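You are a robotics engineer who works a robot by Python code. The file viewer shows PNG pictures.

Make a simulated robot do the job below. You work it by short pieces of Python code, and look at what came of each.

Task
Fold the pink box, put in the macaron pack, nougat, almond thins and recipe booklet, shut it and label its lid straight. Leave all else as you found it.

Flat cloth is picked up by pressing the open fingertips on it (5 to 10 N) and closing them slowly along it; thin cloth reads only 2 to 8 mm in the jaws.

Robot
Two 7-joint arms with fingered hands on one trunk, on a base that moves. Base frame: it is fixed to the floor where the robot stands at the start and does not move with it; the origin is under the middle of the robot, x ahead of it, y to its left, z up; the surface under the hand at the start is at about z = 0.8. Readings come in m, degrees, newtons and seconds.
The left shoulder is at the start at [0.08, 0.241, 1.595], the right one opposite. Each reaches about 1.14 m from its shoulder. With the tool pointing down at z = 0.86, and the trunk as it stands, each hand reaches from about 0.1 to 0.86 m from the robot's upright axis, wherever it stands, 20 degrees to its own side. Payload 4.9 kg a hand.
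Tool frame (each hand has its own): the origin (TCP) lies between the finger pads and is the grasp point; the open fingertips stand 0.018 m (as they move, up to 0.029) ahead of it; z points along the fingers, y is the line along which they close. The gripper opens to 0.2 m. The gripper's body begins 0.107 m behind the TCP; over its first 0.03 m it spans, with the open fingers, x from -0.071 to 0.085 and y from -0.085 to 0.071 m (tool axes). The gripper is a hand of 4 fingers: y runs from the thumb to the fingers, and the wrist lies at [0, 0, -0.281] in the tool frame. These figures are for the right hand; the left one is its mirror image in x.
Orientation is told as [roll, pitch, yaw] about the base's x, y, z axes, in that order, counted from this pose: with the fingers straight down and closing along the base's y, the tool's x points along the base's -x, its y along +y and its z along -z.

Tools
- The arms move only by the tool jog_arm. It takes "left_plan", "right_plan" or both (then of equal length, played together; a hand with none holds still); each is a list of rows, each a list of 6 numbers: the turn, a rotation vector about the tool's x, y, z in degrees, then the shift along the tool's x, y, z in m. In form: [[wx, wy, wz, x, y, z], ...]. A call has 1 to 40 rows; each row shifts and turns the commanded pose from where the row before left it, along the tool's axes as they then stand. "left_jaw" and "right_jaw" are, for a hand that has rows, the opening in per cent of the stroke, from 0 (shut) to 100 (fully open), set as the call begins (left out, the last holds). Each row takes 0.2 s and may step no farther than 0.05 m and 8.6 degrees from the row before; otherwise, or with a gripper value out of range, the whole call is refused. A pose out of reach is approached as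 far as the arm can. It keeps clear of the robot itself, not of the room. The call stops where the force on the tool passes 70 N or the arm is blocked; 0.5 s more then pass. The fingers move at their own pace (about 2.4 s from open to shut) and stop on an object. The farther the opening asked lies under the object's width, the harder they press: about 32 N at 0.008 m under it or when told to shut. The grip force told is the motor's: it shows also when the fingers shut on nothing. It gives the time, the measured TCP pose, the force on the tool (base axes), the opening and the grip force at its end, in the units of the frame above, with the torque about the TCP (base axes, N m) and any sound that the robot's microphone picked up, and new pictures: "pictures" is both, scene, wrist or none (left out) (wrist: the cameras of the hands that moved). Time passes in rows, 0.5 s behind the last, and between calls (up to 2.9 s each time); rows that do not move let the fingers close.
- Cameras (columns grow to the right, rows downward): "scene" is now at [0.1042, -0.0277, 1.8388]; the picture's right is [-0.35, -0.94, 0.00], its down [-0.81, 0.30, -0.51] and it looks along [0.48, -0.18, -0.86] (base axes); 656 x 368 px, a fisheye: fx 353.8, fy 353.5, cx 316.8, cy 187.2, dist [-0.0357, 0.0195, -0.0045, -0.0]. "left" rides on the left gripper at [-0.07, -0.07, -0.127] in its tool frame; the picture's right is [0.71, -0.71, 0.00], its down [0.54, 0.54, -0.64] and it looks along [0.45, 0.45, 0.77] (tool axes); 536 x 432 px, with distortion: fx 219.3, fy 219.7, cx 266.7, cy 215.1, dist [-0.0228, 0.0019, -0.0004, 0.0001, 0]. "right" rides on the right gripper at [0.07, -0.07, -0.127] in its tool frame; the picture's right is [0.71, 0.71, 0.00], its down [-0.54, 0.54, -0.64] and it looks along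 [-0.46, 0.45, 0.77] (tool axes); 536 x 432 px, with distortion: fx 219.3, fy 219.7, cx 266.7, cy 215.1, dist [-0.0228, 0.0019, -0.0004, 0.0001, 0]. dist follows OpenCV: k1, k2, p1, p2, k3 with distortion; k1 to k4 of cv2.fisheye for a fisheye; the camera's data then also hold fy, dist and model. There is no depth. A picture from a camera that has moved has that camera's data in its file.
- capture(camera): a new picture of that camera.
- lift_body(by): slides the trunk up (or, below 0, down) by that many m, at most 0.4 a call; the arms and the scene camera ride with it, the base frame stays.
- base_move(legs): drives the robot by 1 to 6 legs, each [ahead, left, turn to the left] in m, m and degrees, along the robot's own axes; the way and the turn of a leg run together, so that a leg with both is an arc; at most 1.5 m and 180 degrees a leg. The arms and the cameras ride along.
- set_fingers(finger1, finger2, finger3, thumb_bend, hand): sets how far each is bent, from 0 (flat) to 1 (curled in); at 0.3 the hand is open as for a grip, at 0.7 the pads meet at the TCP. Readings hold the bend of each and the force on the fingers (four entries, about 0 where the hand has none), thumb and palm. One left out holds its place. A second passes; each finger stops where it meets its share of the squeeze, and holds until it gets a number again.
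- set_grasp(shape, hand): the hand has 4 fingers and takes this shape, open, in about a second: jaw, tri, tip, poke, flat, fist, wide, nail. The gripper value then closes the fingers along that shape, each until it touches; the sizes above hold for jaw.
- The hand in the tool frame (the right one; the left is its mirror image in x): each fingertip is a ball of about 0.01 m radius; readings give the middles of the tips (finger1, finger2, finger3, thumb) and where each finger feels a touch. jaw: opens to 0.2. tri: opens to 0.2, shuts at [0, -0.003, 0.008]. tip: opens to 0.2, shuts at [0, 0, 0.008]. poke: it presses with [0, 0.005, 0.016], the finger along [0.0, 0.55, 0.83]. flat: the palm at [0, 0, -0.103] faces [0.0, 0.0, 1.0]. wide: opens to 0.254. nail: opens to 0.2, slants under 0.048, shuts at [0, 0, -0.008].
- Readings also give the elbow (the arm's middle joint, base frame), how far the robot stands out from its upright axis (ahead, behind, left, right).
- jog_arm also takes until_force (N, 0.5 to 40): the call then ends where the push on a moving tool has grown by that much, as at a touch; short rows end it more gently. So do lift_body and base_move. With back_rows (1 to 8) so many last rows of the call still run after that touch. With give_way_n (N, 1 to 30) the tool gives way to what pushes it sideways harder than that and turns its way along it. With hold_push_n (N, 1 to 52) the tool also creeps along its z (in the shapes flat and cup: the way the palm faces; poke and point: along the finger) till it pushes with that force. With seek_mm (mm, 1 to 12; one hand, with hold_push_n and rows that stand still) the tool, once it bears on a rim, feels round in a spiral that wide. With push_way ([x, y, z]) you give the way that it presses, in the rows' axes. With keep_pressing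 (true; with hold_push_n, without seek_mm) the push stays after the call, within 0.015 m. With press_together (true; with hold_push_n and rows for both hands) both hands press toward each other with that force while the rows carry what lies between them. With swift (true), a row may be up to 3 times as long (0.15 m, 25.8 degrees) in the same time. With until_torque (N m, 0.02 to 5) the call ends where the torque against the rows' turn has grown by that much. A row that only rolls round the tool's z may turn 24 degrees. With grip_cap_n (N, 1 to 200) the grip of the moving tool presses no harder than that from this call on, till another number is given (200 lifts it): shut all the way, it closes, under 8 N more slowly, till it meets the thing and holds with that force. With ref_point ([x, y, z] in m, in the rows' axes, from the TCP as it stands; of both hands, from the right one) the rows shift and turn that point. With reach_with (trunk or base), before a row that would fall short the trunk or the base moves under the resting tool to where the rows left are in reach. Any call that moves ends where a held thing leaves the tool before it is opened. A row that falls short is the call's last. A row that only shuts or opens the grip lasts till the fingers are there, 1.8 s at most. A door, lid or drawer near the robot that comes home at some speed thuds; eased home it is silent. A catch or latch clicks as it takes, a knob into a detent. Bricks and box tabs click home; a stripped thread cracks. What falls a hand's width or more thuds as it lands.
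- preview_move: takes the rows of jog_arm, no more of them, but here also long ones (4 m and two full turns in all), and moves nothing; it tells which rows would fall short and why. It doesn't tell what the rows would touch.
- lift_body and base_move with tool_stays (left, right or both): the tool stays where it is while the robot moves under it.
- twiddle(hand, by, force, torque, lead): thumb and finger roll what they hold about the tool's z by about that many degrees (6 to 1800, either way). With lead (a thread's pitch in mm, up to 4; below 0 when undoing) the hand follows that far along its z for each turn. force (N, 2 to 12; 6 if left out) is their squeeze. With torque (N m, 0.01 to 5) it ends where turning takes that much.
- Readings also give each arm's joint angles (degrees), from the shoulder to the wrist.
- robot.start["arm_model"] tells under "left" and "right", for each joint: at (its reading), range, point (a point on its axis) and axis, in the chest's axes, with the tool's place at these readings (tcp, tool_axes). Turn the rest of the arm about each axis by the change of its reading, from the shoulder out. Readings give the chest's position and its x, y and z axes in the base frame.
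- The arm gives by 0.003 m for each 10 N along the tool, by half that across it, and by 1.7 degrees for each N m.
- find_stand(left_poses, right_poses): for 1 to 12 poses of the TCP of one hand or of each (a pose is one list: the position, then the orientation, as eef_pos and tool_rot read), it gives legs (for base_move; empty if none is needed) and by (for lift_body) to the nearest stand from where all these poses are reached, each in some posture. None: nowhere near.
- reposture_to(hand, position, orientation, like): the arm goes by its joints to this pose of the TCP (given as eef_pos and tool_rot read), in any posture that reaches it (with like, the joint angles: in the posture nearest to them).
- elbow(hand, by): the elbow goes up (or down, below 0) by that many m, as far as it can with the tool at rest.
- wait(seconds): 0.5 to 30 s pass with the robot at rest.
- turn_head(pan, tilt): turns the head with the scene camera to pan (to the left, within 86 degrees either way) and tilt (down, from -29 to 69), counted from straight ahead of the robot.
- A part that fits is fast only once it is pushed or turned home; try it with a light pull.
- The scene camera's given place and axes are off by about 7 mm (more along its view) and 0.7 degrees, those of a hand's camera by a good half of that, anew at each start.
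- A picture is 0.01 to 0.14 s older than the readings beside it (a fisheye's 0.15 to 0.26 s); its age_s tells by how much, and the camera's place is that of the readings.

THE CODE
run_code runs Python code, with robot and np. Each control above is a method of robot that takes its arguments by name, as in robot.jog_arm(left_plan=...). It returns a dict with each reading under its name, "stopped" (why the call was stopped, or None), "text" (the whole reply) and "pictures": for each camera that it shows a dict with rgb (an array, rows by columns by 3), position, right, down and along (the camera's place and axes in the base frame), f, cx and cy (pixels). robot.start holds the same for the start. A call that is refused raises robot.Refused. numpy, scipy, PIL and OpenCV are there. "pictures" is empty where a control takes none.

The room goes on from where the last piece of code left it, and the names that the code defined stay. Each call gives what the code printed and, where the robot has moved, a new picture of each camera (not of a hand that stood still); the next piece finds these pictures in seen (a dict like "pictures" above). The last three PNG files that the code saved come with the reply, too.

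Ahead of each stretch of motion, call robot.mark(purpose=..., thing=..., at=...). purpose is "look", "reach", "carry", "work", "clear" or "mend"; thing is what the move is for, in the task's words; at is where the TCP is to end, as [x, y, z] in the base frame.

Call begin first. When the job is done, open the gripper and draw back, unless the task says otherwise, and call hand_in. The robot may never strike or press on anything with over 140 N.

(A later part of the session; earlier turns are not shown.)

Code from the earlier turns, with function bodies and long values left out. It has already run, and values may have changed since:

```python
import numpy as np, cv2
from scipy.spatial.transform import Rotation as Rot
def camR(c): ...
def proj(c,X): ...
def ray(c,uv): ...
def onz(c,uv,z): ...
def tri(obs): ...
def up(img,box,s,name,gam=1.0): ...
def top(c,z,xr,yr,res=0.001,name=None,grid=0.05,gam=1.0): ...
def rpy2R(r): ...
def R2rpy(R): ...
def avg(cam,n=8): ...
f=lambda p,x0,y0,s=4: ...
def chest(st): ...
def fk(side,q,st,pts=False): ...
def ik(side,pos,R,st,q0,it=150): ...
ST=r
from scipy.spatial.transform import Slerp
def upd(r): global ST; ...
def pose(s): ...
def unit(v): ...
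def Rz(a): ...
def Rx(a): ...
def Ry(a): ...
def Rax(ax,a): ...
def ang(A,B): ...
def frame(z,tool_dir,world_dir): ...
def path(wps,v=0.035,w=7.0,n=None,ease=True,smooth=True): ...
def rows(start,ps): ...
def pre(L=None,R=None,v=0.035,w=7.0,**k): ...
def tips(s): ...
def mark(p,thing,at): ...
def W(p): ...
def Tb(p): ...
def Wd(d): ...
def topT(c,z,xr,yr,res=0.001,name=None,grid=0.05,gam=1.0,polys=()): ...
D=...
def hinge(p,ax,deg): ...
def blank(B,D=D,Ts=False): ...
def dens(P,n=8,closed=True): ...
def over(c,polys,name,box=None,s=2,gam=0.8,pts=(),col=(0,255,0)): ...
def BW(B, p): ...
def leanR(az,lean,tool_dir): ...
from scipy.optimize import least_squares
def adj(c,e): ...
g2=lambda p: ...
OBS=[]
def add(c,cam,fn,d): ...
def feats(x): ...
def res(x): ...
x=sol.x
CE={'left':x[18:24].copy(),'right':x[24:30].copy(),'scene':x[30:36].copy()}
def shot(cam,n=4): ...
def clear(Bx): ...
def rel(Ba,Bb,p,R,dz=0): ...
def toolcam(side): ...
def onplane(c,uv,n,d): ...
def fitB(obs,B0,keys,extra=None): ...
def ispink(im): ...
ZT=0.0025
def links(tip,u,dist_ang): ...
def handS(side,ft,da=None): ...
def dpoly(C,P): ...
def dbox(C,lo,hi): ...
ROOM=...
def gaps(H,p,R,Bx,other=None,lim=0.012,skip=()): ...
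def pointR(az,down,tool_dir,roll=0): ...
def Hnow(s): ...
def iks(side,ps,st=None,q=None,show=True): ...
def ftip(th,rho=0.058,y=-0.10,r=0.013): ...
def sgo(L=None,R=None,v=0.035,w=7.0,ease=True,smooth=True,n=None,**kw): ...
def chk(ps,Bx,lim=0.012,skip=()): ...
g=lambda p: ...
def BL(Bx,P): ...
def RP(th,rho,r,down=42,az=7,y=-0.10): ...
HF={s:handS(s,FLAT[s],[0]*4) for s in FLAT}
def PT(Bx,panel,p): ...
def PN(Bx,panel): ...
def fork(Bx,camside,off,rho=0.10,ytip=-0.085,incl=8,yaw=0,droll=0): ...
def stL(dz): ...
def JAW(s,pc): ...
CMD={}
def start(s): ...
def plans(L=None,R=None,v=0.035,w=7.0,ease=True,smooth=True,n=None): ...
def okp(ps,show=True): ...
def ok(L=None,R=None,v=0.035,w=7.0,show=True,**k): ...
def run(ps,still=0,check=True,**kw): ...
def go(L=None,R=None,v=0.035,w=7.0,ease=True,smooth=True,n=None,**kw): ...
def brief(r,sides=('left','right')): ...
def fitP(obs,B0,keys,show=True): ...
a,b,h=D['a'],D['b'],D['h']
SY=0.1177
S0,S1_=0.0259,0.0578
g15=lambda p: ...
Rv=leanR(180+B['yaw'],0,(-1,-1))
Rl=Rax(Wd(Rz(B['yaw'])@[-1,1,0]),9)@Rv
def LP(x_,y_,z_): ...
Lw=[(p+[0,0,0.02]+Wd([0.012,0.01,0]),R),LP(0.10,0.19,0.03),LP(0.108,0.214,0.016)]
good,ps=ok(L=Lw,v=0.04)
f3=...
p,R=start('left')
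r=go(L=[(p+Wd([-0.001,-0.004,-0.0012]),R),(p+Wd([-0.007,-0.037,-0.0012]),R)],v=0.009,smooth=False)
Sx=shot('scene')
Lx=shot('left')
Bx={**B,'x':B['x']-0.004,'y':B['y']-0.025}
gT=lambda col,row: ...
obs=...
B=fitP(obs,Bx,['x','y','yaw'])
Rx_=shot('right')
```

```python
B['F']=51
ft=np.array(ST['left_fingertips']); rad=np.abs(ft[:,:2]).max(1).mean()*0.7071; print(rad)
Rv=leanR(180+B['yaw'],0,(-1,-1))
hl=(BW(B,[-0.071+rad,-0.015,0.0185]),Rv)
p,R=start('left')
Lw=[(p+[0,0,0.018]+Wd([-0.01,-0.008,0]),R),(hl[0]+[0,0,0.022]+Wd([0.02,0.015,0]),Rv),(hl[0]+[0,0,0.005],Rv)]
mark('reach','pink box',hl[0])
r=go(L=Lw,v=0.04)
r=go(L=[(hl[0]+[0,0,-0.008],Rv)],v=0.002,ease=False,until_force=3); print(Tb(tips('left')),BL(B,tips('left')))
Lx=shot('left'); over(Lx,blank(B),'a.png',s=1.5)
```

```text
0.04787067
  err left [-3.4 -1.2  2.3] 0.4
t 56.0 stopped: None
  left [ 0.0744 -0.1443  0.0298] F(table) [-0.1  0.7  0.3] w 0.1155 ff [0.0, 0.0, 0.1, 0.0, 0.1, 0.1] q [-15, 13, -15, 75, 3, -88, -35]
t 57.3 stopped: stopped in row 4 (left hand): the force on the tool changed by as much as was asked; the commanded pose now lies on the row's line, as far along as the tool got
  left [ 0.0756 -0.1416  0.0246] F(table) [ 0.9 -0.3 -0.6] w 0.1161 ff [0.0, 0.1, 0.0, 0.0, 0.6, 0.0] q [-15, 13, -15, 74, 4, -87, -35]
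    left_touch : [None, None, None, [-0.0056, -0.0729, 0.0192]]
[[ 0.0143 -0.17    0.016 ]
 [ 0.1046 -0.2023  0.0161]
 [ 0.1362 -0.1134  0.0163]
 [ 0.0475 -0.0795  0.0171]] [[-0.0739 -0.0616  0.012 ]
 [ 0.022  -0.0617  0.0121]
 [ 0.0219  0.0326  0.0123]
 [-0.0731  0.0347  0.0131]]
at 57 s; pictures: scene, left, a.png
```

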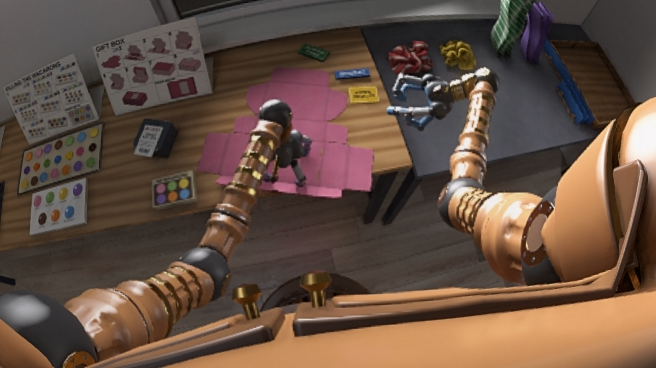

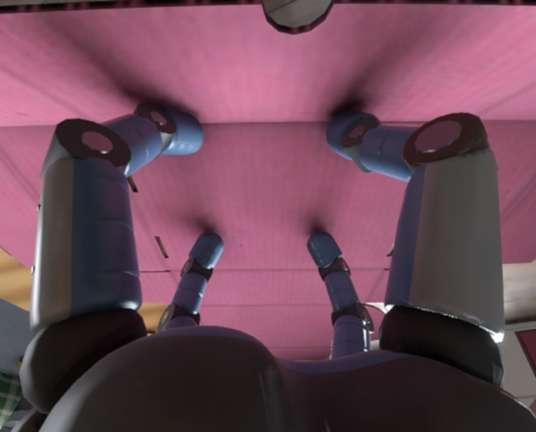

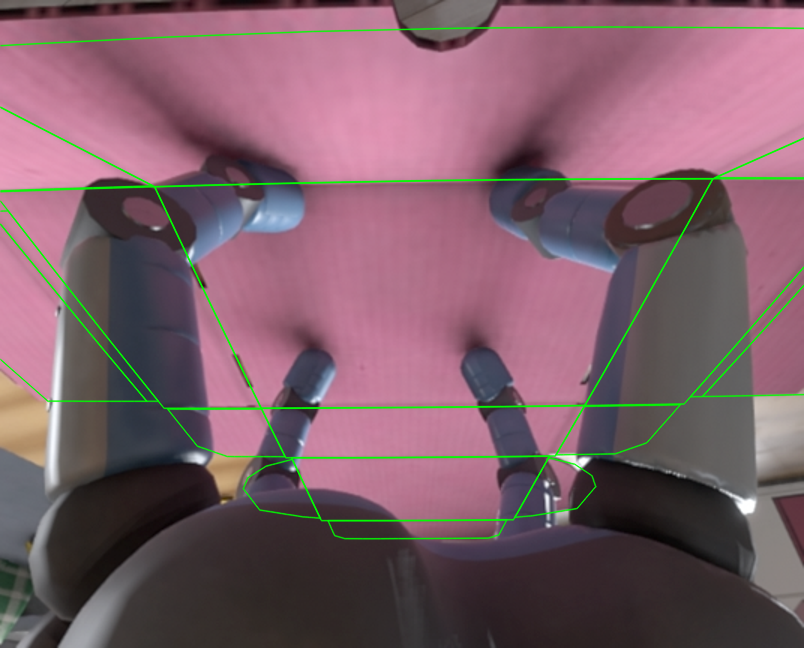

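```python
p,R=start('left'); hl=(p+[0,0,-0.0035]+Wd([0.001,0,0]),Rv)
way=[(0.1046,-0.1368,-19.6),(0.092,-0.140,-13),(0.076,-0.144,-6),(0.06,-0.148,-1),(0.042,-0.152,0.5)]
Bw=[{**B,'x':a_,'y':b_,'yaw':c2} for a_,b_,c2 in way]
Lw=[rel(B,b_,*hl) for b_ in Bw]
mark('work','pink box',Lw[-1][0])
r=go(L=Lw,v=0.009,w=3,still=2)
Sx=shot('scene'); Lx=shot('left')
over(Lx,blank(Bw[-1]),'a.png',s=1.5); topT(Sx,0.003,(-0.15,0.6),(-0.6,0.35),0.001,'b.png',gam=0.7,polys=[(P,(0,255,0)) for P in blank(Bw[-1]).values()])
```

```text
err left [3.4 0.2 1.1] 0.2
t 60.8 stopped: None
  left [ 0.0208 -0.1661  0.0222] F(table) [ 0.1 -0.2  0.6] w 0.116 ff [0.0, 0.0, 0.1, 0.1, 0.1, 0.1] q [-19, 8, -15, 81, 2, -88, -11]
at 61 s; pictures: scene, left, a.png, b.png
```

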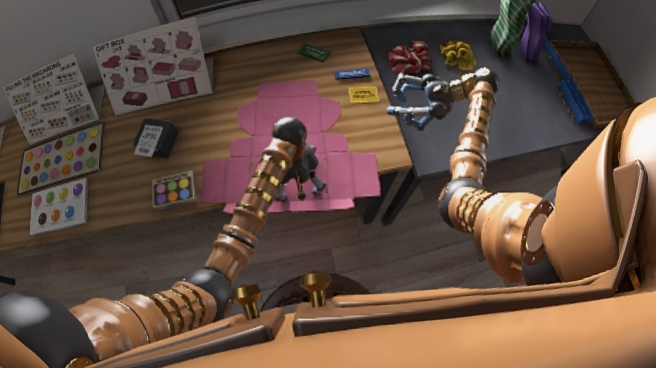

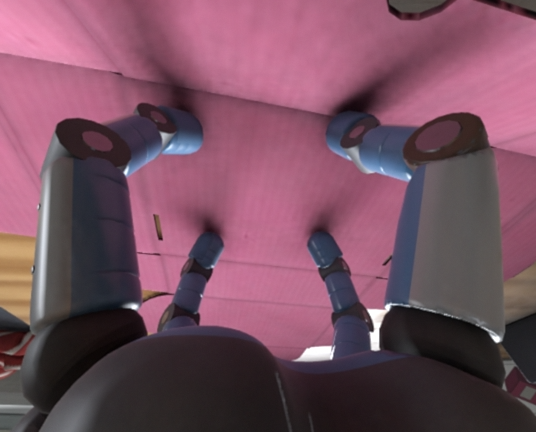

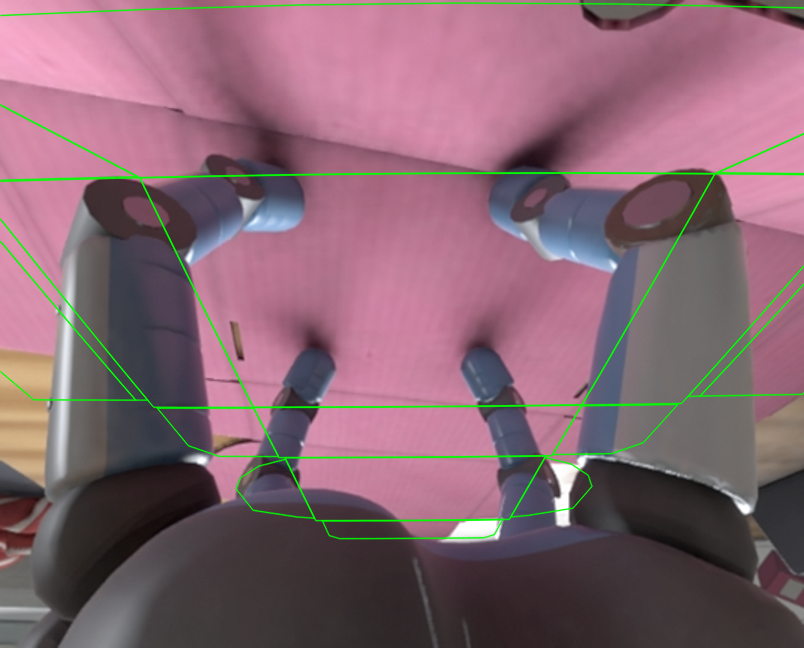

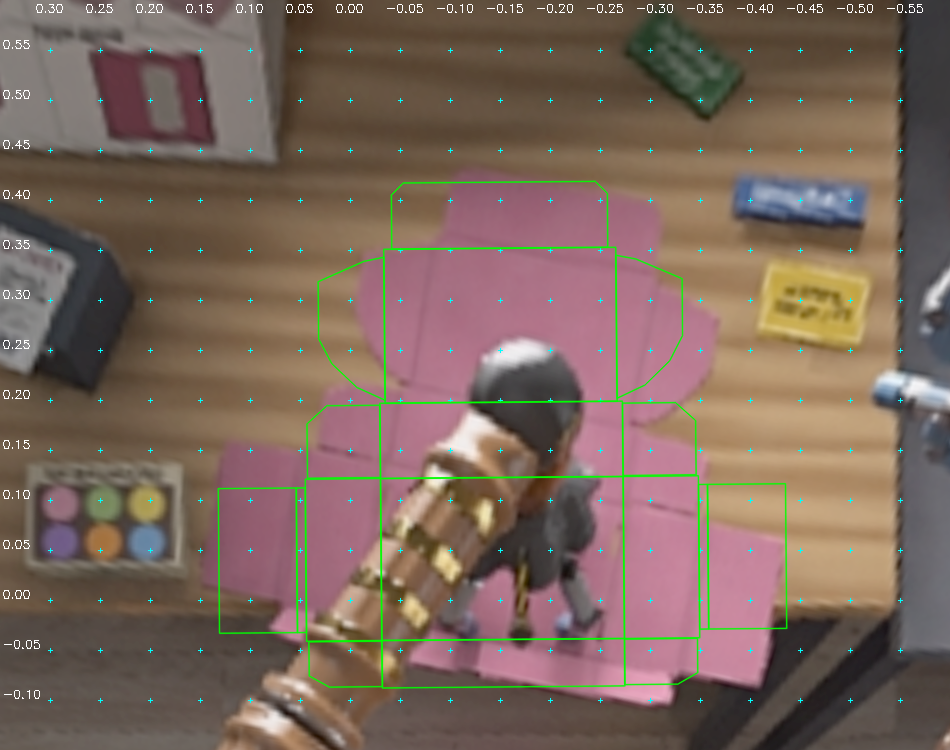

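```python
gT=lambda col,row:proj(Sx,W([0.6-row*0.001,0.35-col*0.001,0.003]))
obs=[(Lx,'base',(S0,-SY),g15((235,322))),(Lx,'base',(S1_,-SY),g15((240,360))),(Lx,'base',(a,-b),g15((238,381))),(Lx,'base',(-a,-b),g15((181,112))),(Lx,'base',(S1_,SY),g15((577,397))),(Lx,'base',(a,b),g15((564,415))),
(Lx,'base',((-a,-1),(-a,1)),g15((400,157))),(Lx,'base',((-a,-1),(-a,1)),g15((780,228))),
(Sx,'iR',(-D['ia'],-0.2844),gT(760,686)),(Sx,'iR',(D['ia'],-0.2844),gT(783,545)),(Sx,'iL',(D['ia'],0.2844),gT(224,441))]
B=fitP(obs,{**B,'x':0.04,'y':-0.142,'yaw':-9.5},['x','y','yaw']); print(clear(B),BL(B,tips('left')))
RxA=avg('right'); RxB=Rx_
over(adj(RxA,CE['right']),blank(B),'a.png',box=(100,0,400,240),s=3.6); up(RxA['rgb'],(100,0,400,240),3.6,'b.png',0.8)
```

```text
res [-2.   1.6 -0.3  1.   0.5  1.8 -0.2 -1.9  0.1  2.1  1.2  2.4  3.4 -0.7
 -0.9 -1.1 -0.3 -1.5 -0.2 -0.4] {'x': 0.039, 'y': -0.1408, 'yaw': -10.1273}
{'pack': 0.011967061446990205, 'noug': 0.0698169146774838, 'book': 0.04090959481125063, 'alm': 0.10583791550489055, 'disp': 0.14118714210049765} [[-0.0516 -0.0837  0.0093]
 [ 0.0425 -0.0653  0.0098]
 [ 0.0244  0.028   0.0107]
 [-0.0693  0.011   0.0106]]
at 61 s; pictures: a.png, b.png
```

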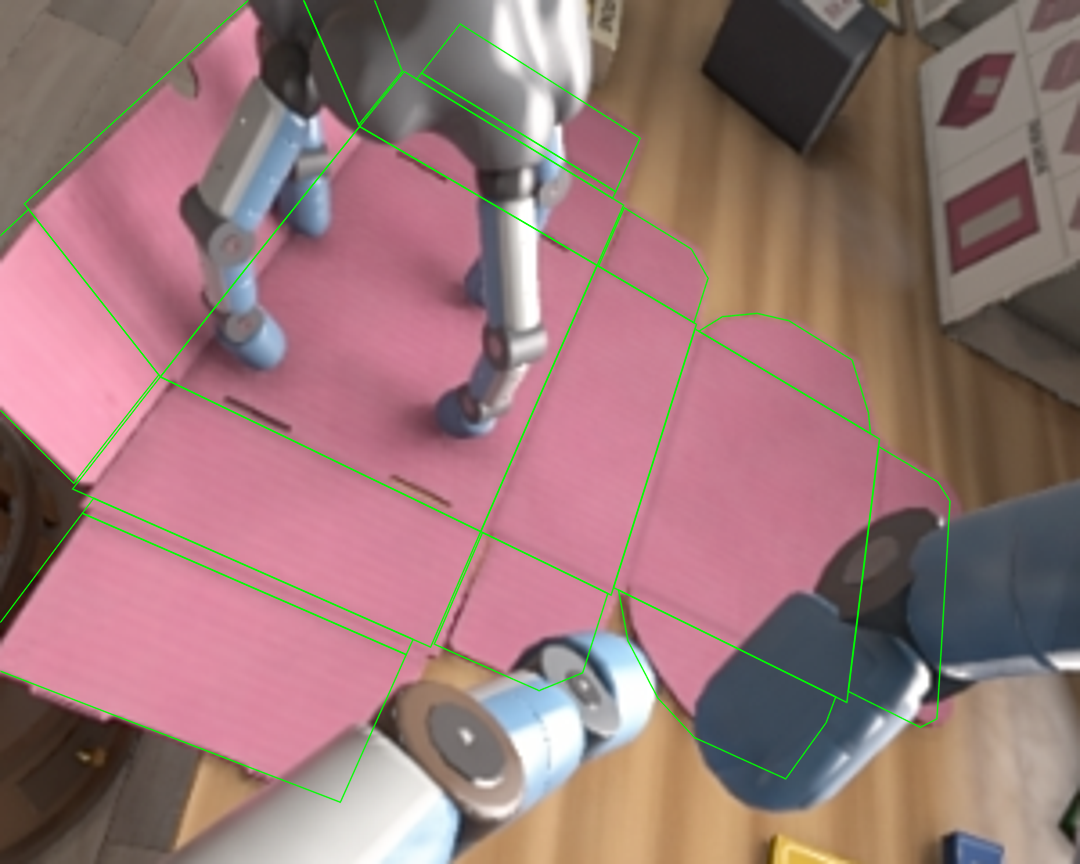

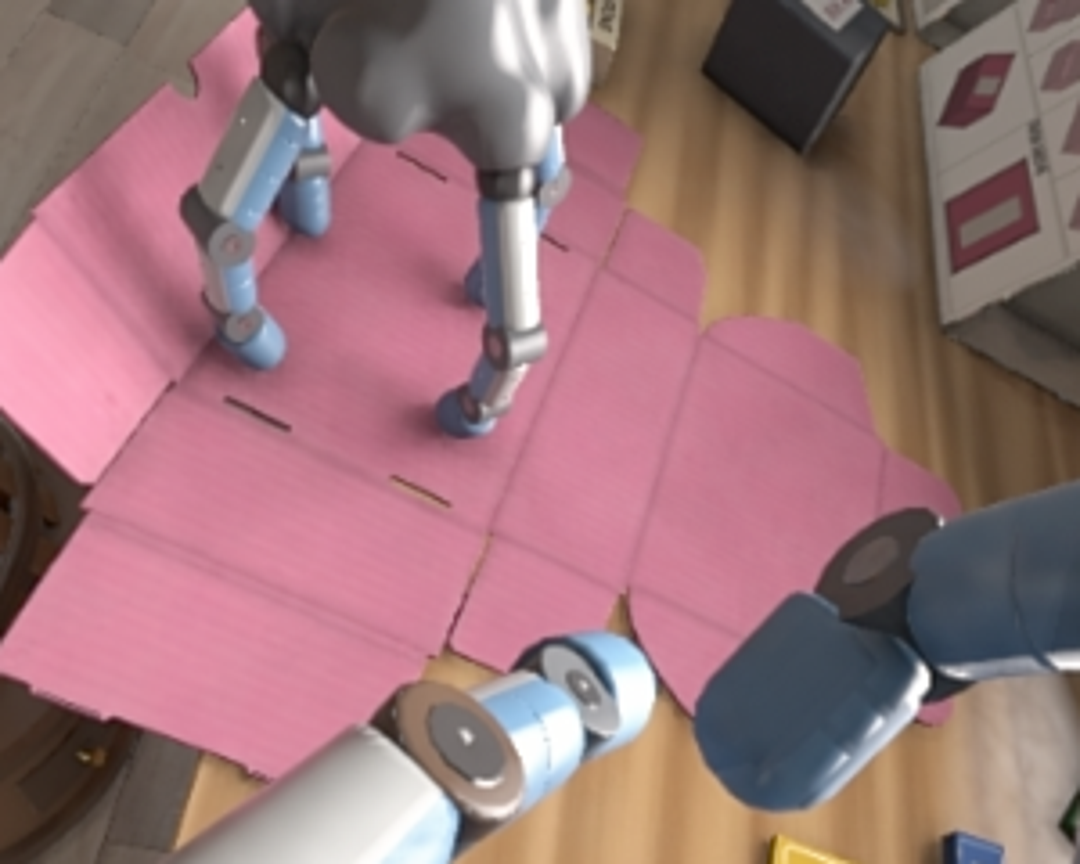

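```python
g=lambda p:f(p,100,0,3.6)
Bf={**B}
pts=[((-a,-b),(175,383)),((a,-b),(492,534)),((-S1_,-SY),(225,398)),((-S0,-SY),(290,429)),((S0,-SY),(392,478)),((S1_,-SY),(449,505)),((-S1_,SY),(398,153)),((-S0,SY),(446,180)),((S1_,SY),(567,249)),((a,b),(603,266)),((D['ia'],0.2844),(642,137)),((-D['ia'],-0.2844),(0,670)),((a+h,-0.118),(628,585)),((a+h+0.154,0.108),(887,450))]
F0=feats(x[4:18]); old=[(o[0],W(np.array([x[0],x[1],x[3]])+Rz(x[2])@np.array([*F0[o[2]],0])),o[3]) for o in OBS if o[1]=='right']
new=[(RxA,BW(Bf,[*q,0]),np.array(g(uv))) for q,uv in pts]
def rs(e): return np.r_[np.concatenate([(proj(adj(c,e),P)-uv)/0.8 for c,P,uv in old+new]),e[:3]/0.003,e[3:]/0.006]
s=least_squares(rs,np.zeros(6),x_scale=0.005,loss='soft_l1'); print(s.x,(s.fun*0.8).round(1)); CE['right']=s.x
B1s={**B,'tilt':22,'B':-9,'lid':-6,'oR':-4,'oL':-4}
for k in ('B','lid','eBR','wR','iR'): print(k,Tb(blank(B1s)[k]).round(3).tolist())
for dz in (0,-0.1,-0.18,-0.25):
    q,e=ik('right',*pose('right'),stL(dz),ST['right_joint angles']); q2,e2=ik('left',*pose('left'),stL(dz),ST['left_joint angles']); print(dz,q.round(0),round(e,4),q2.round(0),round(e2,4))
    qq=q
    for s_ in [fork(B1s,'in',0.012,ytip=-0.23),fork(B1s,'in',0.012,ytip=-0.09),fork({**B,'B':60},'in',0.028),fork({**B,'B':110},'in',0.028)]:
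        qq,e=ik('right',*s_,stL(dz),qq); print('    ',qq.round(0),round(e,4))
```

```text
[-0.0017  0.0004 -0.0063  0.0109  0.0026 -0.0007] [-1.1 -0.4  0.5  0.1  0.8 -0.   1.9 -0.   1.9 -0.9 -0.5 -0.4 -0.9 -0.2
  0.1  0.5 -0.   0.6 -0.5  0.4  0.1  0.8  0.7 -0.1  0.8  0.1  0.6  0.5
 -0.2  0.1  0.8 -0.  -2.1 -1.4 -2.6  1.6 -1.5 -1.3 -0.4  0.1 -1.7  1.5
  0.3 -0.1]
B [[0.089, -0.274, 0.04], [0.161, -0.288, 0.057], [0.201, -0.049, 0.073], [0.128, -0.036, 0.056]]
lid [[0.162, -0.282, 0.057], [0.313, -0.308, 0.075], [0.35, -0.08, 0.09], [0.2, -0.054, 0.072]]
eBR [[0.09, -0.275, 0.04], [0.078, -0.347, 0.036], [0.13, -0.356, 0.047], [0.151, -0.339, 0.053], [0.159, -0.287, 0.056]]
wR [[0.165, -0.283, 0.057], [0.173, -0.313, 0.057], [0.192, -0.341, 0.058], [0.215, -0.358, 0.06], [0.271, -0.368, 0.067], [0.298, -0.326, 0.072], [0.305, -0.307, 0.074]]
iR [[-0.063, -0.33, -0.027], [-0.073, -0.407, -0.038], [0.059, -0.432, 0.016], [0.069, -0.356, 0.026]]
0 [  31.   21.    6.   65.   57. -115.    2.] 0.0001 [-19.   9. -15.  80.   2. -88. -11.] 0.0001
     [ 30.  33.   3.  17.  69. -97. -11.] 0.0586
     [ 17.  32.   1.  17.  79. -89.  -9.] 0.0361
     [ 18.  19.  -0.  41.  79. -93. -46.] 0.0
     [ 20.   6.  -1.  57.  79. -94. -93.] 0.0001
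-0.1 [  50.   21.  -21.   80.   73. -115.   19.] 0.0001 [ -19.    9.  -14.   94.    2. -102.  -11.] 0.0
     [  32.   44.  -31.    5.  102. -101.  -12.] 0.0067
     [ 19.  42. -26.   5. 106. -94. -11.] 0.018
     [ 19.  41. -25.   5. 103. -98. -59.] 0.0762
     [  19.   36.  -12.    5.   90. -103. -113.] 0.1086
-0.18 [  57.   24.  -29.   89.   82. -115.   31.] 0.0 [ -19.   11.  -14.  102.    3. -112.  -10.] 0.0
     [  44.   28.  -27.   49.   95. -102.   15.] 0.0
     [ 36.  21. -29.  61.  96. -90.  22.] 0.0
     [ 42.  10. -30.  82.  87. -93. -15.] 0.0
     [  47.   -2.  -27.   93.   81. -100.  -66.] 0.0001
-0.25 [  58.   28.  -32.   94.   88. -115.   40.] 0.0001 [  27.   40.  -83.  108.   41. -108.   25.] 0.0
     [  49.   25.  -30.   64.   97. -102.   27.] 0.0001
     [ 41.  20. -33.  73.  96. -90.  33.] 0.0
     [ 46.  10. -33.  92.  88. -94.  -5.] 0.0
     [  51.   -2.  -31.  102.   83. -102.  -56.] 0.0001
at 61 s; pictures: none, as the robot has not moved
```

```python
TWO={s:[[k*0.065,0,0.008],[0,0.019,0.008],[-k*0.019,0,0.008],[0,-0.065,0.008]] for s,k in (('left',-1),('right',1))}
def hold(s,Bx,x_,y_,az,lean,ft,press=0.0):
    ft=np.array(ft); R_=leanR(az+Bx['yaw'],lean,(-1 if s=='left' else 1,-1))
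    return (BW(Bx,[x_,y_,0.0115-press])-R_@((ft[0]+ft[3])/2),R_)
def mingap(H,p,R,Bx,other=None,skip=('base','table')):
    g_=gaps(H,p,R,Bx,other,lim=0.05,skip=skip)
    if not g_: return (50,'')
    k=min(g_,key=g_.get); return (g_[k],k)
Bq={**B,'B':112,'lid':3}; fk_=fork(Bq,'in',0.028,ytip=-0.095,incl=10)
for nm,ft in (('two',TWO['left']),('jaw',JAW('left',55))):
    H=handS('left',ft); o=[]
    for az in (105,120,135,150,165):
        for lean in (25,33,40):
            for x_,y_ in ((0,0.04),(0,0.06),(-0.01,0.06),(0.01,0.06)):
                hp=hold('left',B,x_,y_,az,lean,ft); t_=BL(B,hp[0]+np.array(ft)@hp[1].T)
                if t_[[0,3],1].max()>0.112: continue
                o.append((mingap(H,*hp,Bq,(HF['right'],*fk_),skip=('base','table','oL','tL','iL')),az,lean,x_,y_))
    print(nm,sorted(o,reverse=True)[:5])
Bq2={**B,'B':147,'lid':12}
for nm,ft in (('two',TWO['left']),('jaw',JAW('left',55))):
    H=handS('left',ft)
    for y_ in (0.17,0.2,0.23,0.255):
        print(nm,y_,sorted([(mingap(H,*hold('left',B,0.0,y_,az,lean,ft),Bq2,skip=('base','table','oL','tL','iL')),az,lean) for az in (75,90,105,120) for lean in (15,25,35,45)],reverse=True)[:3])
```

```text
two [((-9, 'lid:f3'), 165, 40, -0.01, 0.06), ((-14, 'lid:f3'), 165, 40, 0, 0.06), ((-14, 'lid:f3'), 165, 40, 0, 0.04), ((-14, 'lid:f3'), 150, 40, -0.01, 0.06), ((-19, 'lid:palm'), 150, 40, 0, 0.06)]
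jaw [((-12, 'lid:f3'), 165, 40, -0.01, 0.06), ((-14, 'lid:f3'), 165, 40, 0, 0.06), ((-14, 'lid:f3'), 165, 40, 0, 0.04), ((-14, 'lid:f3'), 150, 40, -0.01, 0.06), ((-19, 'lid:palm'), 150, 40, 0, 0.06)]
two 0.17 [((-4, 'wL:f2tip'), 120, 45), ((-10, 'eBL:th'), 105, 45), ((-11, 'wL:f2tip'), 120, 35)]
two 0.2 [((1, 'wL:f2tip'), 120, 45), ((-4, 'eBL:f2tip'), 120, 35), ((-7, 'wL:f2tip'), 105, 45)]
two 0.23 [((8, 'eBL:f3tip'), 105, 45), ((2, 'wL:f2'), 75, 35), ((2, 'pack:f1'), 90, 45)]
two 0.255 [((7, 'pack:th'), 105, 35), ((7, 'pack:f1'), 90, 25), ((5, 'pack:f1'), 75, 15)]
jaw 0.17 [((-2, 'eBL:th'), 120, 45), ((-5, 'wL:f1'), 120, 35), ((-10, 'eBL:th'), 105, 45)]
jaw 0.2 [((9, 'B:f2'), 120, 45), ((4, 'wL:f2tip'), 105, 45), ((2, 'lid:f2tip'), 120, 35)]
jaw 0.23 [((4, 'wL:f2tip'), 105, 45), ((2, 'wL:f2tip'), 120, 35), ((-3, 'wL:f2tip'), 90, 45)]
jaw 0.255 [((-2, 'eBL:f3tip'), 75, 25), ((-3, 'wL:f2tip'), 120, 25), ((-3, 'pack:f1'), 105, 45)]
at 61 s; pictures: none, as the robot has not moved
```

```python
def hold2(s,Bx,x_,y_,az,lean,ft,press=0.0):
    "low pair: thumb and finger3; the camera stays on the robot's side"
    ft=np.array(ft); R_=leanR(az+Bx['yaw'],lean,(1 if s=='left' else -1,-1))
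    return (BW(Bx,[x_,y_,0.0115-press])-R_@((ft[2]+ft[3])/2),R_)
SK=('base','table','oL','tL','iL')
for pc in (35,50):
    ft=JAW('left',pc); H=handS('left',ft); o=[]
    for az in (95,105,115,125):
        for lean in (50,55,60):
            for x_,y_ in ((-0.02,0.085),(-0.02,0.1),(-0.005,0.09)):
                hp=hold2('left',B,x_,y_,az,lean,ft)
                o.append((min(mingap(H,*hp,{**B,'B':t,'lid':3},(HF['right'],*fk_),skip=SK) for t in (100,110)),az,lean,x_,y_))
    print(pc,sorted(o,reverse=True)[:5])
    for y_ in (0.22,0.24,0.26):
        print('   ',y_,sorted([(min(mingap(H,*hold2('left',B,0.0,y_,az,lean,ft),{**B,'B':t,'lid':12},skip=SK) for t in (110,125,135,147)),az,lean) for az in (80,95,110) for lean in (25,35,45,55)],reverse=True)[:3])
```

```text
35 [((-8, 'wL:f2'), 125, 50, -0.02, 0.1), ((-8, 'lid:f2'), 125, 50, -0.02, 0.085), ((-8, 'eFL:th'), 115, 55, -0.02, 0.1), ((-8, 'F:th'), 115, 55, -0.02, 0.085), ((-9, 'wL:f2'), 105, 60, -0.02, 0.1)]
    0.22 [((-5, 'pack:f3'), 110, 55), ((-6, 'wL:f1tip'), 95, 55), ((-8, 'wL:f1'), 80, 45)]
    0.24 [((-2, 'eBL:f2tip'), 80, 35), ((-7, 'pack:th'), 95, 45), ((-7, 'eBL:f2tip'), 95, 35)]
    0.26 [((-1, 'eBL:f2tip'), 95, 25), ((-3, 'wL:f1'), 110, 25), ((-4, 'pack:th'), 80, 25)]
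50 [((-11, 'wL:f2'), 125, 55, -0.005, 0.09), ((-12, 'wL:f2'), 125, 60, -0.005, 0.09), ((-12, 'lid:f2'), 125, 50, -0.005, 0.09), ((-12, 'lid:f2'), 115, 55, -0.005, 0.09), ((-12, 'lid:f2'), 115, 55, -0.02, 0.1)]
    0.22 [((-7, 'pack:th'), 80, 55), ((-9, 'wL:f1'), 95, 55), ((-10, 'wL:f1tip'), 80, 45)]
    0.24 [((-4, 'pack:th'), 95, 45), ((-9, 'pack:th'), 80, 45), ((-10, 'wL:f1'), 110, 55)]
    0.26 [((-5, 'wL:f1tip'), 95, 35), ((-5, 'wL:f1'), 110, 35), ((-7, 'pack:th'), 80, 35)]
at 61 s; pictures: none, as the robot has not moved
```

```python
POKE={s:[[k*0.033,0,-0.035],[0,0.033,-0.035],[-k*0.033,0,-0.035],[0,0.002,0.007]] for s,k in (('left',-1),('right',1))}
HP={s:handS(s,POKE[s],[None,None,None,30]) for s in POKE}
def fastgap(H,p,R,polys,boxes,other=None,excl=None):
    nm,C,rad=H; C=p+C@R.T; best=(9,'')
    for k,P in polys:
        d=dpoly(C,P)-0.001-rad; i=d.argmin(); best=min(best,(d[i],k+':'+nm[i]))
    for k in boxes:
        d=dbox(C,*ROOM[k])-rad; i=d.argmin(); best=min(best,(d[i],k+':'+nm[i]))
    if other is not None:
        H2,p2,R2=other; C2=p2+H2[1]@R2.T; d=(np.linalg.norm(C[:,None]-C2[None],axis=2)-H2[2]).min(1)-rad; i=d.argmin(); best=min(best,(d[i],'hand:'+nm[i]))
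    return (int(round(best[0]*1000)),best[1])
def pol(Bs,keys): return [(k,P) for b_ in Bs for k,P in blank(b_).items() if k in keys]
KL=('B','lid','tuck','wL','eBL','F','eFL')
P1=pol([{**B,'B':t,'lid':3} for t in (100,110)],KL); P2=pol([{**B,'B':t,'lid':12} for t in (110,122,135,147)],KL)
shapes={'poke':(HP['left'],np.array(POKE['left'][3]),[(0,-1),(0.5,-1),(-0.5,-1)]),
 'flat23':(HF['left'],np.array([0.0295,0.0295,0.019]),[(1,1)]),'flatT3':(HF['left'],np.array([0.0295,-0.0295,0.019]),[(1,-1)]),'flatT':(HF['left'],np.array([0,-0.059,0.019]),[(0,-1)])}
for nm,(H,c_,dirs) in shapes.items():
    for tag,PP,locs,oth in (('1',P1,((-0.025,0.09),(-0.01,0.09),(-0.02,0.06)),(HF['right'],*fk_)),('2',P2,((0,0.185),(0,0.225),(0,0.26)),None)):
        o=[]
        for td in dirs:
          for az in (85,100,115,130,150):
            for lean in (25,35,45,55,62):
                R_=leanR(az+B['yaw'],lean,td)
                for x_,y_ in locs:
                    p_=BW(B,[x_,y_,0.0115])-R_@c_
                    zmin=((p_+H[1]@R_.T)[:,2]-H[2])[[i for i,n_ in enumerate(H[0]) if n_ in('palm','cam','wrist')]].min()-0.804
                    if zmin<0.012: continue
                    o.append((fastgap(H,p_,R_,PP,('pack','disp'),oth),td,az,lean,x_,y_))
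        print(nm,tag,sorted(o,reverse=True)[:3], [q for q in sorted(o,reverse=True) if q[5]<0.24][:2] if tag=='2' else '')
```

```text
poke 1 [((7, 'lid:f2'), (0.5, -1), 100, 55, -0.025, 0.09), ((7, 'lid:f2'), (0, -1), 130, 35, -0.01, 0.09), ((5, 'lid:f2'), (0.5, -1), 115, 45, -0.025, 0.09)] 
poke 2 [((8, 'wL:f1'), (0.5, -1), 100, 25, 0, 0.225), ((6, 'pack:th'), (0.5, -1), 100, 35, 0, 0.225), ((5, 'pack:th'), (0.5, -1), 85, 35, 0, 0.225)] [((8, 'wL:f1'), (0.5, -1), 100, 25, 0, 0.225), ((6, 'pack:th'), (0.5, -1), 100, 35, 0, 0.225)]
flat23 1 [((3, 'lid:f1'), (1, 1), 115, 55, -0.025, 0.09), ((2, 'eFL:f3'), (1, 1), 115, 62, -0.025, 0.09), ((1, 'lid:f1tip'), (1, 1), 115, 62, -0.02, 0.06)] 
flat23 2 [((3, 'wL:thtip'), (1, 1), 115, 35, 0, 0.26), ((2, 'pack:f3'), (1, 1), 100, 45, 0, 0.26), ((0, 'wL:thtip'), (1, 1), 85, 55, 0, 0.225)] [((0, 'wL:thtip'), (1, 1), 85, 55, 0, 0.225), ((-4, 'pack:f3'), (1, 1), 85, 62, 0, 0.225)]
flatT3 1 [((3, 'lid:f2'), (1, -1), 115, 55, -0.025, 0.09), ((2, 'eFL:th'), (1, -1), 115, 62, -0.025, 0.09), ((1, 'lid:f2tip'), (1, -1), 115, 62, -0.02, 0.06)] 
flatT3 2 [((3, 'wL:f1tip'), (1, -1), 115, 35, 0, 0.26), ((2, 'pack:th'), (1, -1), 100, 45, 0, 0.26), ((0, 'wL:f1tip'), (1, -1), 85, 55, 0, 0.225)] [((0, 'wL:f1tip'), (1, -1), 85, 55, 0, 0.225), ((-4, 'pack:th'), (1, -1), 85, 62, 0, 0.225)]
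flatT 1 [((6, 'B:f3tip'), (0, -1), 130, 62, -0.025, 0.09), ((4, 'B:f3tip'), (0, -1), 115, 62, -0.025, 0.09), ((3, 'B:f3tip'), (0, -1), 130, 55, -0.025, 0.09)] 
flatT 2 [((7, 'wL:f1'), (0, -1), 150, 45, 0, 0.26), ((4, 'pack:th'), (0, -1), 130, 45, 0, 0.26), ((3, 'wL:f2'), (0, -1), 115, 35, 0, 0.26)] [((-4, 'wL:f1tip'), (0, -1), 150, 62, 0, 0.225), ((-6, 'wL:f1tip'), (0, -1), 100, 62, 0, 0.225)]
at 61 s; pictures: none, as the robot has not moved
```

```python
def Hnow(s):
    sh=ST[s+'_shape']
    return handS(s,ST[s+'_fingertips'],[None,None,None,30] if sh=='poke' and ST[s+'_fingertips'][3][1]>-0.01 else ([0]*4 if sh=='flat' else None))
def fork2(Bx,tipc,roll,incl=10,yaw=0):
    "flat right hand pointing left; tipc = middle of the four tips (box frame); roll = turn with the wall"
    N=PN(Bx,'base'); z=Rz(yaw)@unit(N[:,1]*np.cos(np.radians(incl))-N[:,2]*np.sin(np.radians(incl)))
    d=N@np.array([-np.sin(np.radians(roll)),0,np.cos(np.radians(roll))])
    R_=frame(z,(1,-1),d); return BW(Bx,tipc)-R_[:,2]*0.019,R_
fr=fork2(B,[0.178,-0.235,0.072],10); fi=fork2(B,[0.178,-0.095,0.066],10)
print(gaps(HF['right'],*fr,B1s,lim=0.02)); print(gaps(HF['right'],*fi,B1s,(Hnow('left'),*pose('left')),lim=0.02))
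mark('reach','pink box lid',fr[0])
r=upd(robot.lift_body(by=-0.18,tool_stays='both')); brief(r); print(r['chest position']); CMD.clear()
r=upd(robot.set_grasp(shape='flat',hand='right')); print(r['right_fingertips'])
```

```text
{'table:f3': 9, 'table:f3tip': 9}
{'B:f3': 9, 'lid:f2': 9, 'lid:f2tip': 9, 'lid:f3': 9, 'eBR:f3': 3, 'wR:f2': 0, 'wR:f3': 9, 'table:f3': 9, 'table:f3tip': 8, 'table:palm': 9}
t 64.0 stopped: None
  left [ 0.0207 -0.1662  0.0224] F(table) [-0.1 -0.  -0.1] w 0.116 ff [0.0, 0.0, 0.1, 0.1, 0.0, 0.1] q [-19, 10, -14, 103, 2, -113, -10]
  right [ 0.1001 -0.4731  0.1981] F(table) [0.2 0.7 0.4] w 0.0001 ff [0.0, 0.1, 0.0, 0.0, 0.0, 0.0] q [57, 23, -29, 90, 82, -115, 31]
[-0.0993, -0.032, 1.4161]
[[0.0322, 0.0051, 0.0183], [-0.0014, 0.035, 0.019], [-0.033, 0.0029, 0.018], [0.0, 0.0274, -0.0101]]
at 65 s; pictures: scene, right
```

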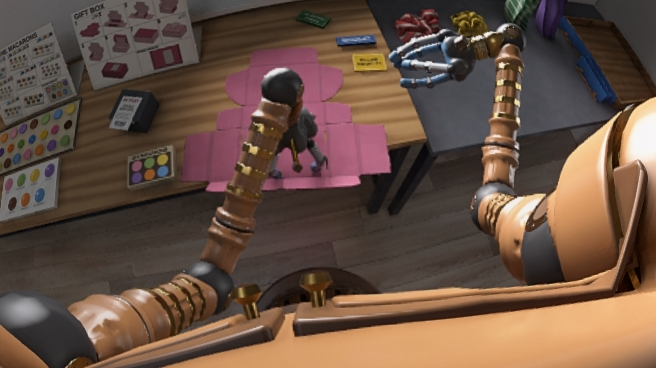

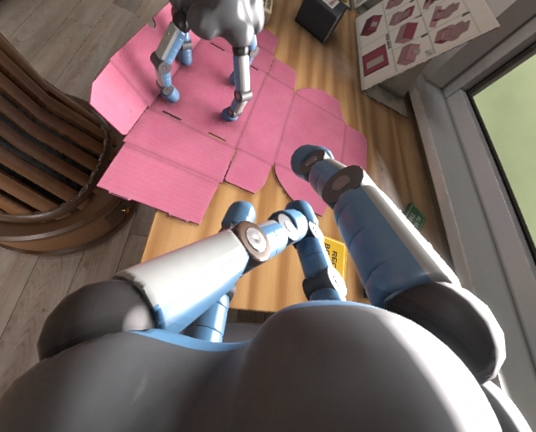

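```python
r=robot.capture(camera='right'); print([k for k in r.keys()]); print(r['text'])
up(r['pictures']['right']['rgb'],(0,0,536,432),2,'a.png',0.8)
```

```text
['stopped', 'text', 'taken', 'pictures']
taken
at 65 s; pictures: a.png
```

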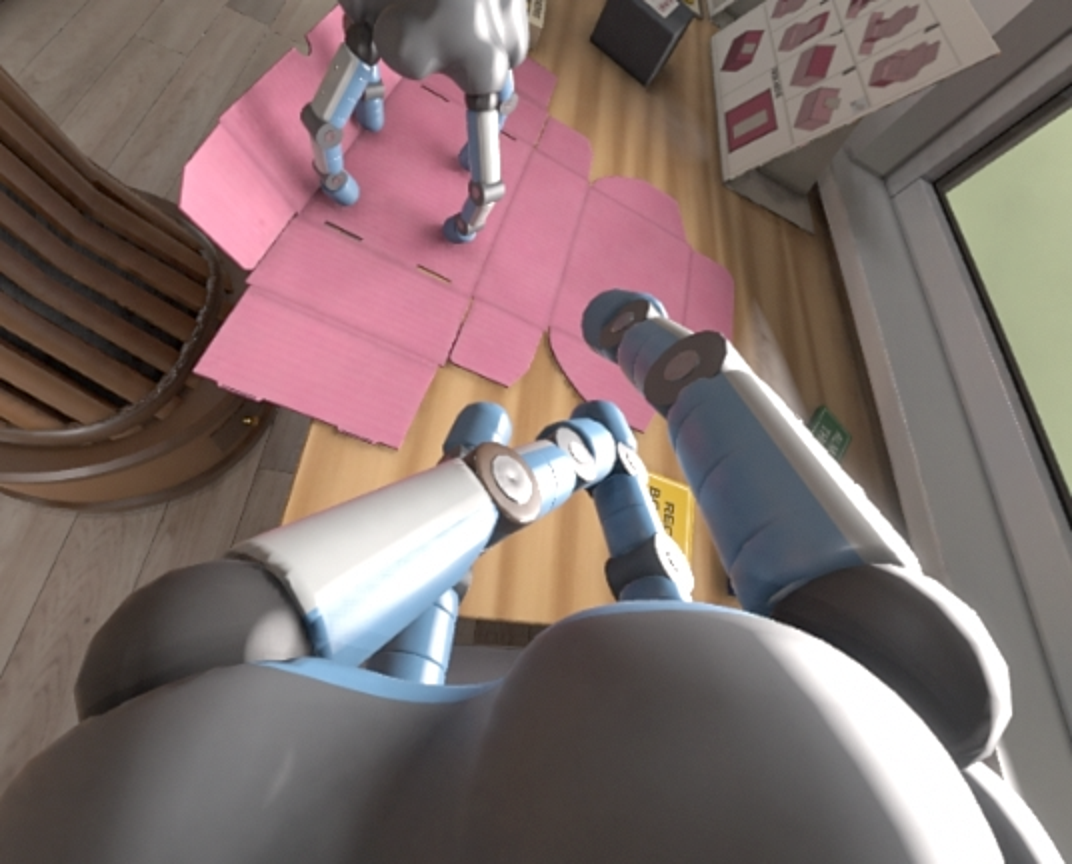

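```python
r=upd(robot.set_fingers(finger1=0.42,thumb_bend=0.42,hand='right')); print(r['right_fingertips'],r['right_bend'],r['right_shape'])
def autoda(side,ft):
    s=-1 if side=='left' else 1; U=[np.array(v,float) for v in ([s,0,0],[0,1,0],[-s,0,0],[0,-1,0])]; o=[]
    for t,u in zip(np.array(ft),U):
        r_=t@u; L_=np.hypot(r_-0.059,t[2]+0.11)
        o.append(np.degrees(np.arctan2(0.059-r_,t[2]+0.11)) if L_>0.129 else None)
    return o
def HH(s,ft): return handS(s,ft,autoda(s,ft))
def Hnow(s): return HH(s,ST[s+'_fingertips'])
FK=[[0.08,0,0.008],[0,0.035,0.019],[-0.033,0.0,0.018],[0,-0.08,0.008]]; HK=HH('right',FK)
def fork2(Bx,tipc,roll,incl=14,yaw=0,ft=FK):
    "right hand pointing left; tipc = middle of the two low tips (box frame); roll = turn with the wall"
    N=PN(Bx,'base'); z=Rz(yaw)@unit(N[:,1]*np.cos(np.radians(incl))-N[:,2]*np.sin(np.radians(incl)))
    d=N@np.array([-np.sin(np.radians(roll)),0,np.cos(np.radians(roll))])
    R_=frame(z,(1,-1),d); return BW(Bx,tipc)-R_@((np.array(ft[1])+ft[2])/2),R_
fr=fork2(B,[0.165,-0.225,0.028],12); fi=fork2(B,[0.165,-0.095,0.021],12)
print(gaps(HK,*fr,B1s,lim=0.02)); print(gaps(HK,*fi,B1s,(Hnow('left'),*pose('left')),lim=0.02))
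def wallpt(th,rho,y_,off=-0.0125):
    t=np.radians(th); return [D['a']+rho*np.cos(t)-off*np.sin(t),y_,rho*np.sin(t)+off*np.cos(t)]
def forkarc(th): return fork2(B,wallpt(th,0.082,-0.095),np.interp(th,[20,110],[14,104]),incl=np.interp(th,[20,60,110],[14,10,8]),yaw=np.interp(th,[20,60,110],[0,-5,-8]))
RH=leanR(130+B['yaw'],35,(0,-1)); h1=(BW(B,[-0.012,0.09,0.0105])-RH@np.array(POKE['left'][3]),RH)
for th in (25,40,60,80,95,110): print(th,gaps(HK,*forkarc(th),{**B,'B':th},(HP['left'],*h1),lim=0.01))
```

```text
[[0.073, -0.0003, 0.0093], [-0.0011, 0.0342, 0.0197], [-0.0322, 0.0025, 0.0182], [-0.0003, -0.0539, 0.0143]] [0.44, 0.56, 0.57, 0.33] fingers
{'table:f3': 9, 'table:f3tip': 9, 'table:palm': 9}
{'B:f3': 9, 'lid:f2': 9, 'eBR:f3': 5, 'eBR:palm': 9, 'wR:f2': 4, 'table:f2': 9, 'table:f2tip': 9, 'table:f3': 7, 'table:f3tip': 6, 'table:palm': 6, 'hand:th': 9, 'hand:thtip': 9}
25 {'B:f3': -6, 'B:f3tip': -4, 'lid:f2': 1, 'lid:f2tip': 3, 'lid:f3': 7, 'lid:f3tip': 6, 'eBR:f3': -14, 'wR:f2': -5, 'wR:f3': 9, 'table:f3': 6, 'table:f3tip': 6, 'table:palm': 6}
40 {'B:f3': -5, 'B:f3tip': -4, 'lid:f2': 2, 'lid:f2tip': 3, 'lid:f3': 7, 'lid:f3tip': 6, 'eBR:f3': -11, 'wR:f2': -2, 'wR:f3': 9}
60 {'B:f3': -4, 'B:f3tip': -4, 'lid:f2': 2, 'lid:f2tip': 3, 'lid:f3': 7, 'lid:f3tip': 6, 'eBR:f3': -8, 'wR:f2': 0, 'wR:f3': 9}
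80 {'B:f3': -4, 'B:f3tip': -4, 'lid:f2': 3, 'lid:f2tip': 3, 'lid:f3': 6, 'lid:f3tip': 6, 'eBR:f3': -6, 'wR:f2': 2, 'wR:f3': 9}
95 {'B:f3': -4, 'B:f3tip': -4, 'lid:f2': 3, 'lid:f2tip': 3, 'lid:f3': 6, 'lid:f3tip': 6, 'eBR:f3': -4, 'wR:f2': 4, 'wR:f3': 9}
110 {'base:th': -5, 'base:thtip': -6, 'B:f3': -3, 'B:f3tip': -4, 'lid:f2': 3, 'lid:f2tip': 3, 'lid:f3': 6, 'lid:f3tip': 6, 'eBR:f3': -3, 'oR:th': -8, 'oR:thtip': 3, 'tR:th': 4, 'iR:th': 9, 'wR:f2': 4, 'wR:f3': 9, 'table:th': -4, 'table:thtip': -3}
at 67 s; pictures: scene, right
```

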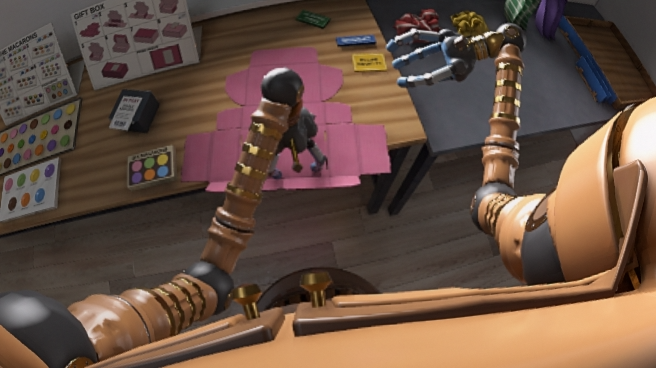

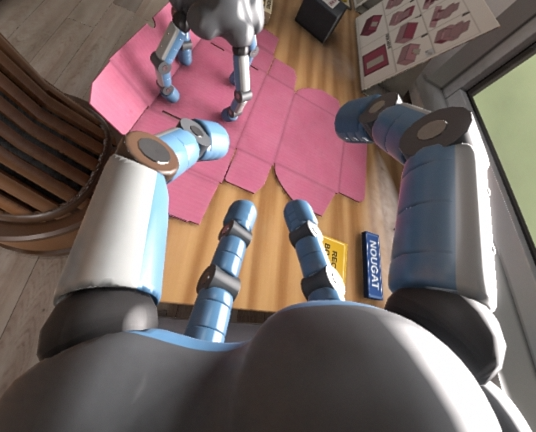

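```python
def forkarc(th,rho=0.061,y_=-0.095):
    _,R_=fork2(B,[0,0,0],np.interp(th,[20,60,110],[14,50,80]),incl=np.interp(th,[20,60,110],[14,9,6]),yaw=np.interp(th,[20,60,110],[0,-3,-5]))
    return BW(B,wallpt(th,rho,y_,-0.011))-R_@np.array(FK[2]),R_
for th in (30,45,60,80,95,110): print(th,gaps(HK,*forkarc(th),{**B,'B':th},(HP['left'],*h1),lim=0.009))
p,R=start('left')
def see(t,dz):
    Q=Rax(Wd([0,-1,0]),t); o=W([0.001,0,ZT]); return (o+Q@(p+[0,0,-dz]-o),Q@R)
Lw=[see(0,0.0015),see(6,0.0025),see(14,0.0025),see(23,0.0025)]
Rw=[(fr[0]+[0,0,0.05]+Wd([-0.02,-0.02,0]),Slerp([0,1],Rot.from_matrix([pose('right')[1],fr[1]]))(0.7).as_matrix()),fr]
good,ps=ok(L=Lw,R=Rw,v=0.02,w=3.5)
for p_,R_ in ps['right']: 
    g_=gaps(HK,p_,R_,B1s,lim=0.009)
    if g_: print(g_)
mark('work','pink box',Lw[-1][0])
r=run(ps,still=2,pictures='both'); print(r['right_fingertips'])
Rx_=shot('right'); over(Rx_,blank(B1s),'a.png',s=2)
```

```text
30 {'B:f3': -4, 'B:f3tip': -2, 'lid:f2': 4, 'lid:f2tip': 5, 'lid:f3': 5, 'lid:f3tip': 5, 'eBR:f3': -10, 'wR:f2': 0, 'wR:f3': 8}
45 {'B:f3': -3, 'B:f3tip': -2, 'lid:f2': 6, 'lid:f2tip': 7, 'lid:f3': 5, 'lid:f3tip': 5, 'eBR:f3': -7, 'wR:f2': 4, 'wR:f3': 8}
60 {'B:f3': -2, 'B:f3tip': -2, 'lid:f2': 8, 'lid:f2tip': 8, 'lid:f3': 5, 'lid:f3tip': 5, 'eBR:f3': -4, 'wR:f2': 9, 'wR:f3': 8}
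80 {'B:f3': -2, 'B:f3tip': -2, 'lid:f3': 5, 'lid:f3tip': 5, 'eBR:f3': -3, 'wR:f3': 9}
95 {'B:f3': -2, 'B:f3tip': -2, 'lid:f3': 6, 'lid:f3tip': 5, 'eBR:f3': -3, 'wR:f3': 9}
110 {'B:f3': -2, 'B:f3tip': -2, 'lid:f1': 7, 'lid:f1tip': 6, 'lid:f3': 6, 'lid:f3tip': 5, 'eBR:f3': -3, 'wR:f1': 8, 'wR:f3': 9}
{'left': 10, 'right': 10} ['every row is in reach']
  err left [-0.9  0.6  1.7] 0.9
  err right [0.8 1.4 1.7] 0.2
t 69.7 stopped: None
  left [ 0.0115 -0.1655  0.029 ] F(table) [-2.9  1.4  4.9] w 0.1158 ff [4.9, 0.0, 0.2, 0.1, 0.0, 0.0] q [-22, -2, -18, 115, -14, -95, -9]
  right [ 0.1547 -0.401   0.0608] F(table) [ 0.1  0.1 -0.2] w 0.0979 ff [0.0, 0.0, 0.0, 0.0, 0.0, 0.0] q [53, 23, -38, 65, 89, -97, 24]
    left_touch : [[-0.0677, -0.0041, 0.02], None, None, None]
[[0.0799, 0.0006, 0.0088], [-0.0011, 0.0342, 0.0197], [-0.0322, 0.0025, 0.0182], [0.0003, -0.0796, 0.0077]]
at 70 s; pictures: scene, right, left, a.png
```

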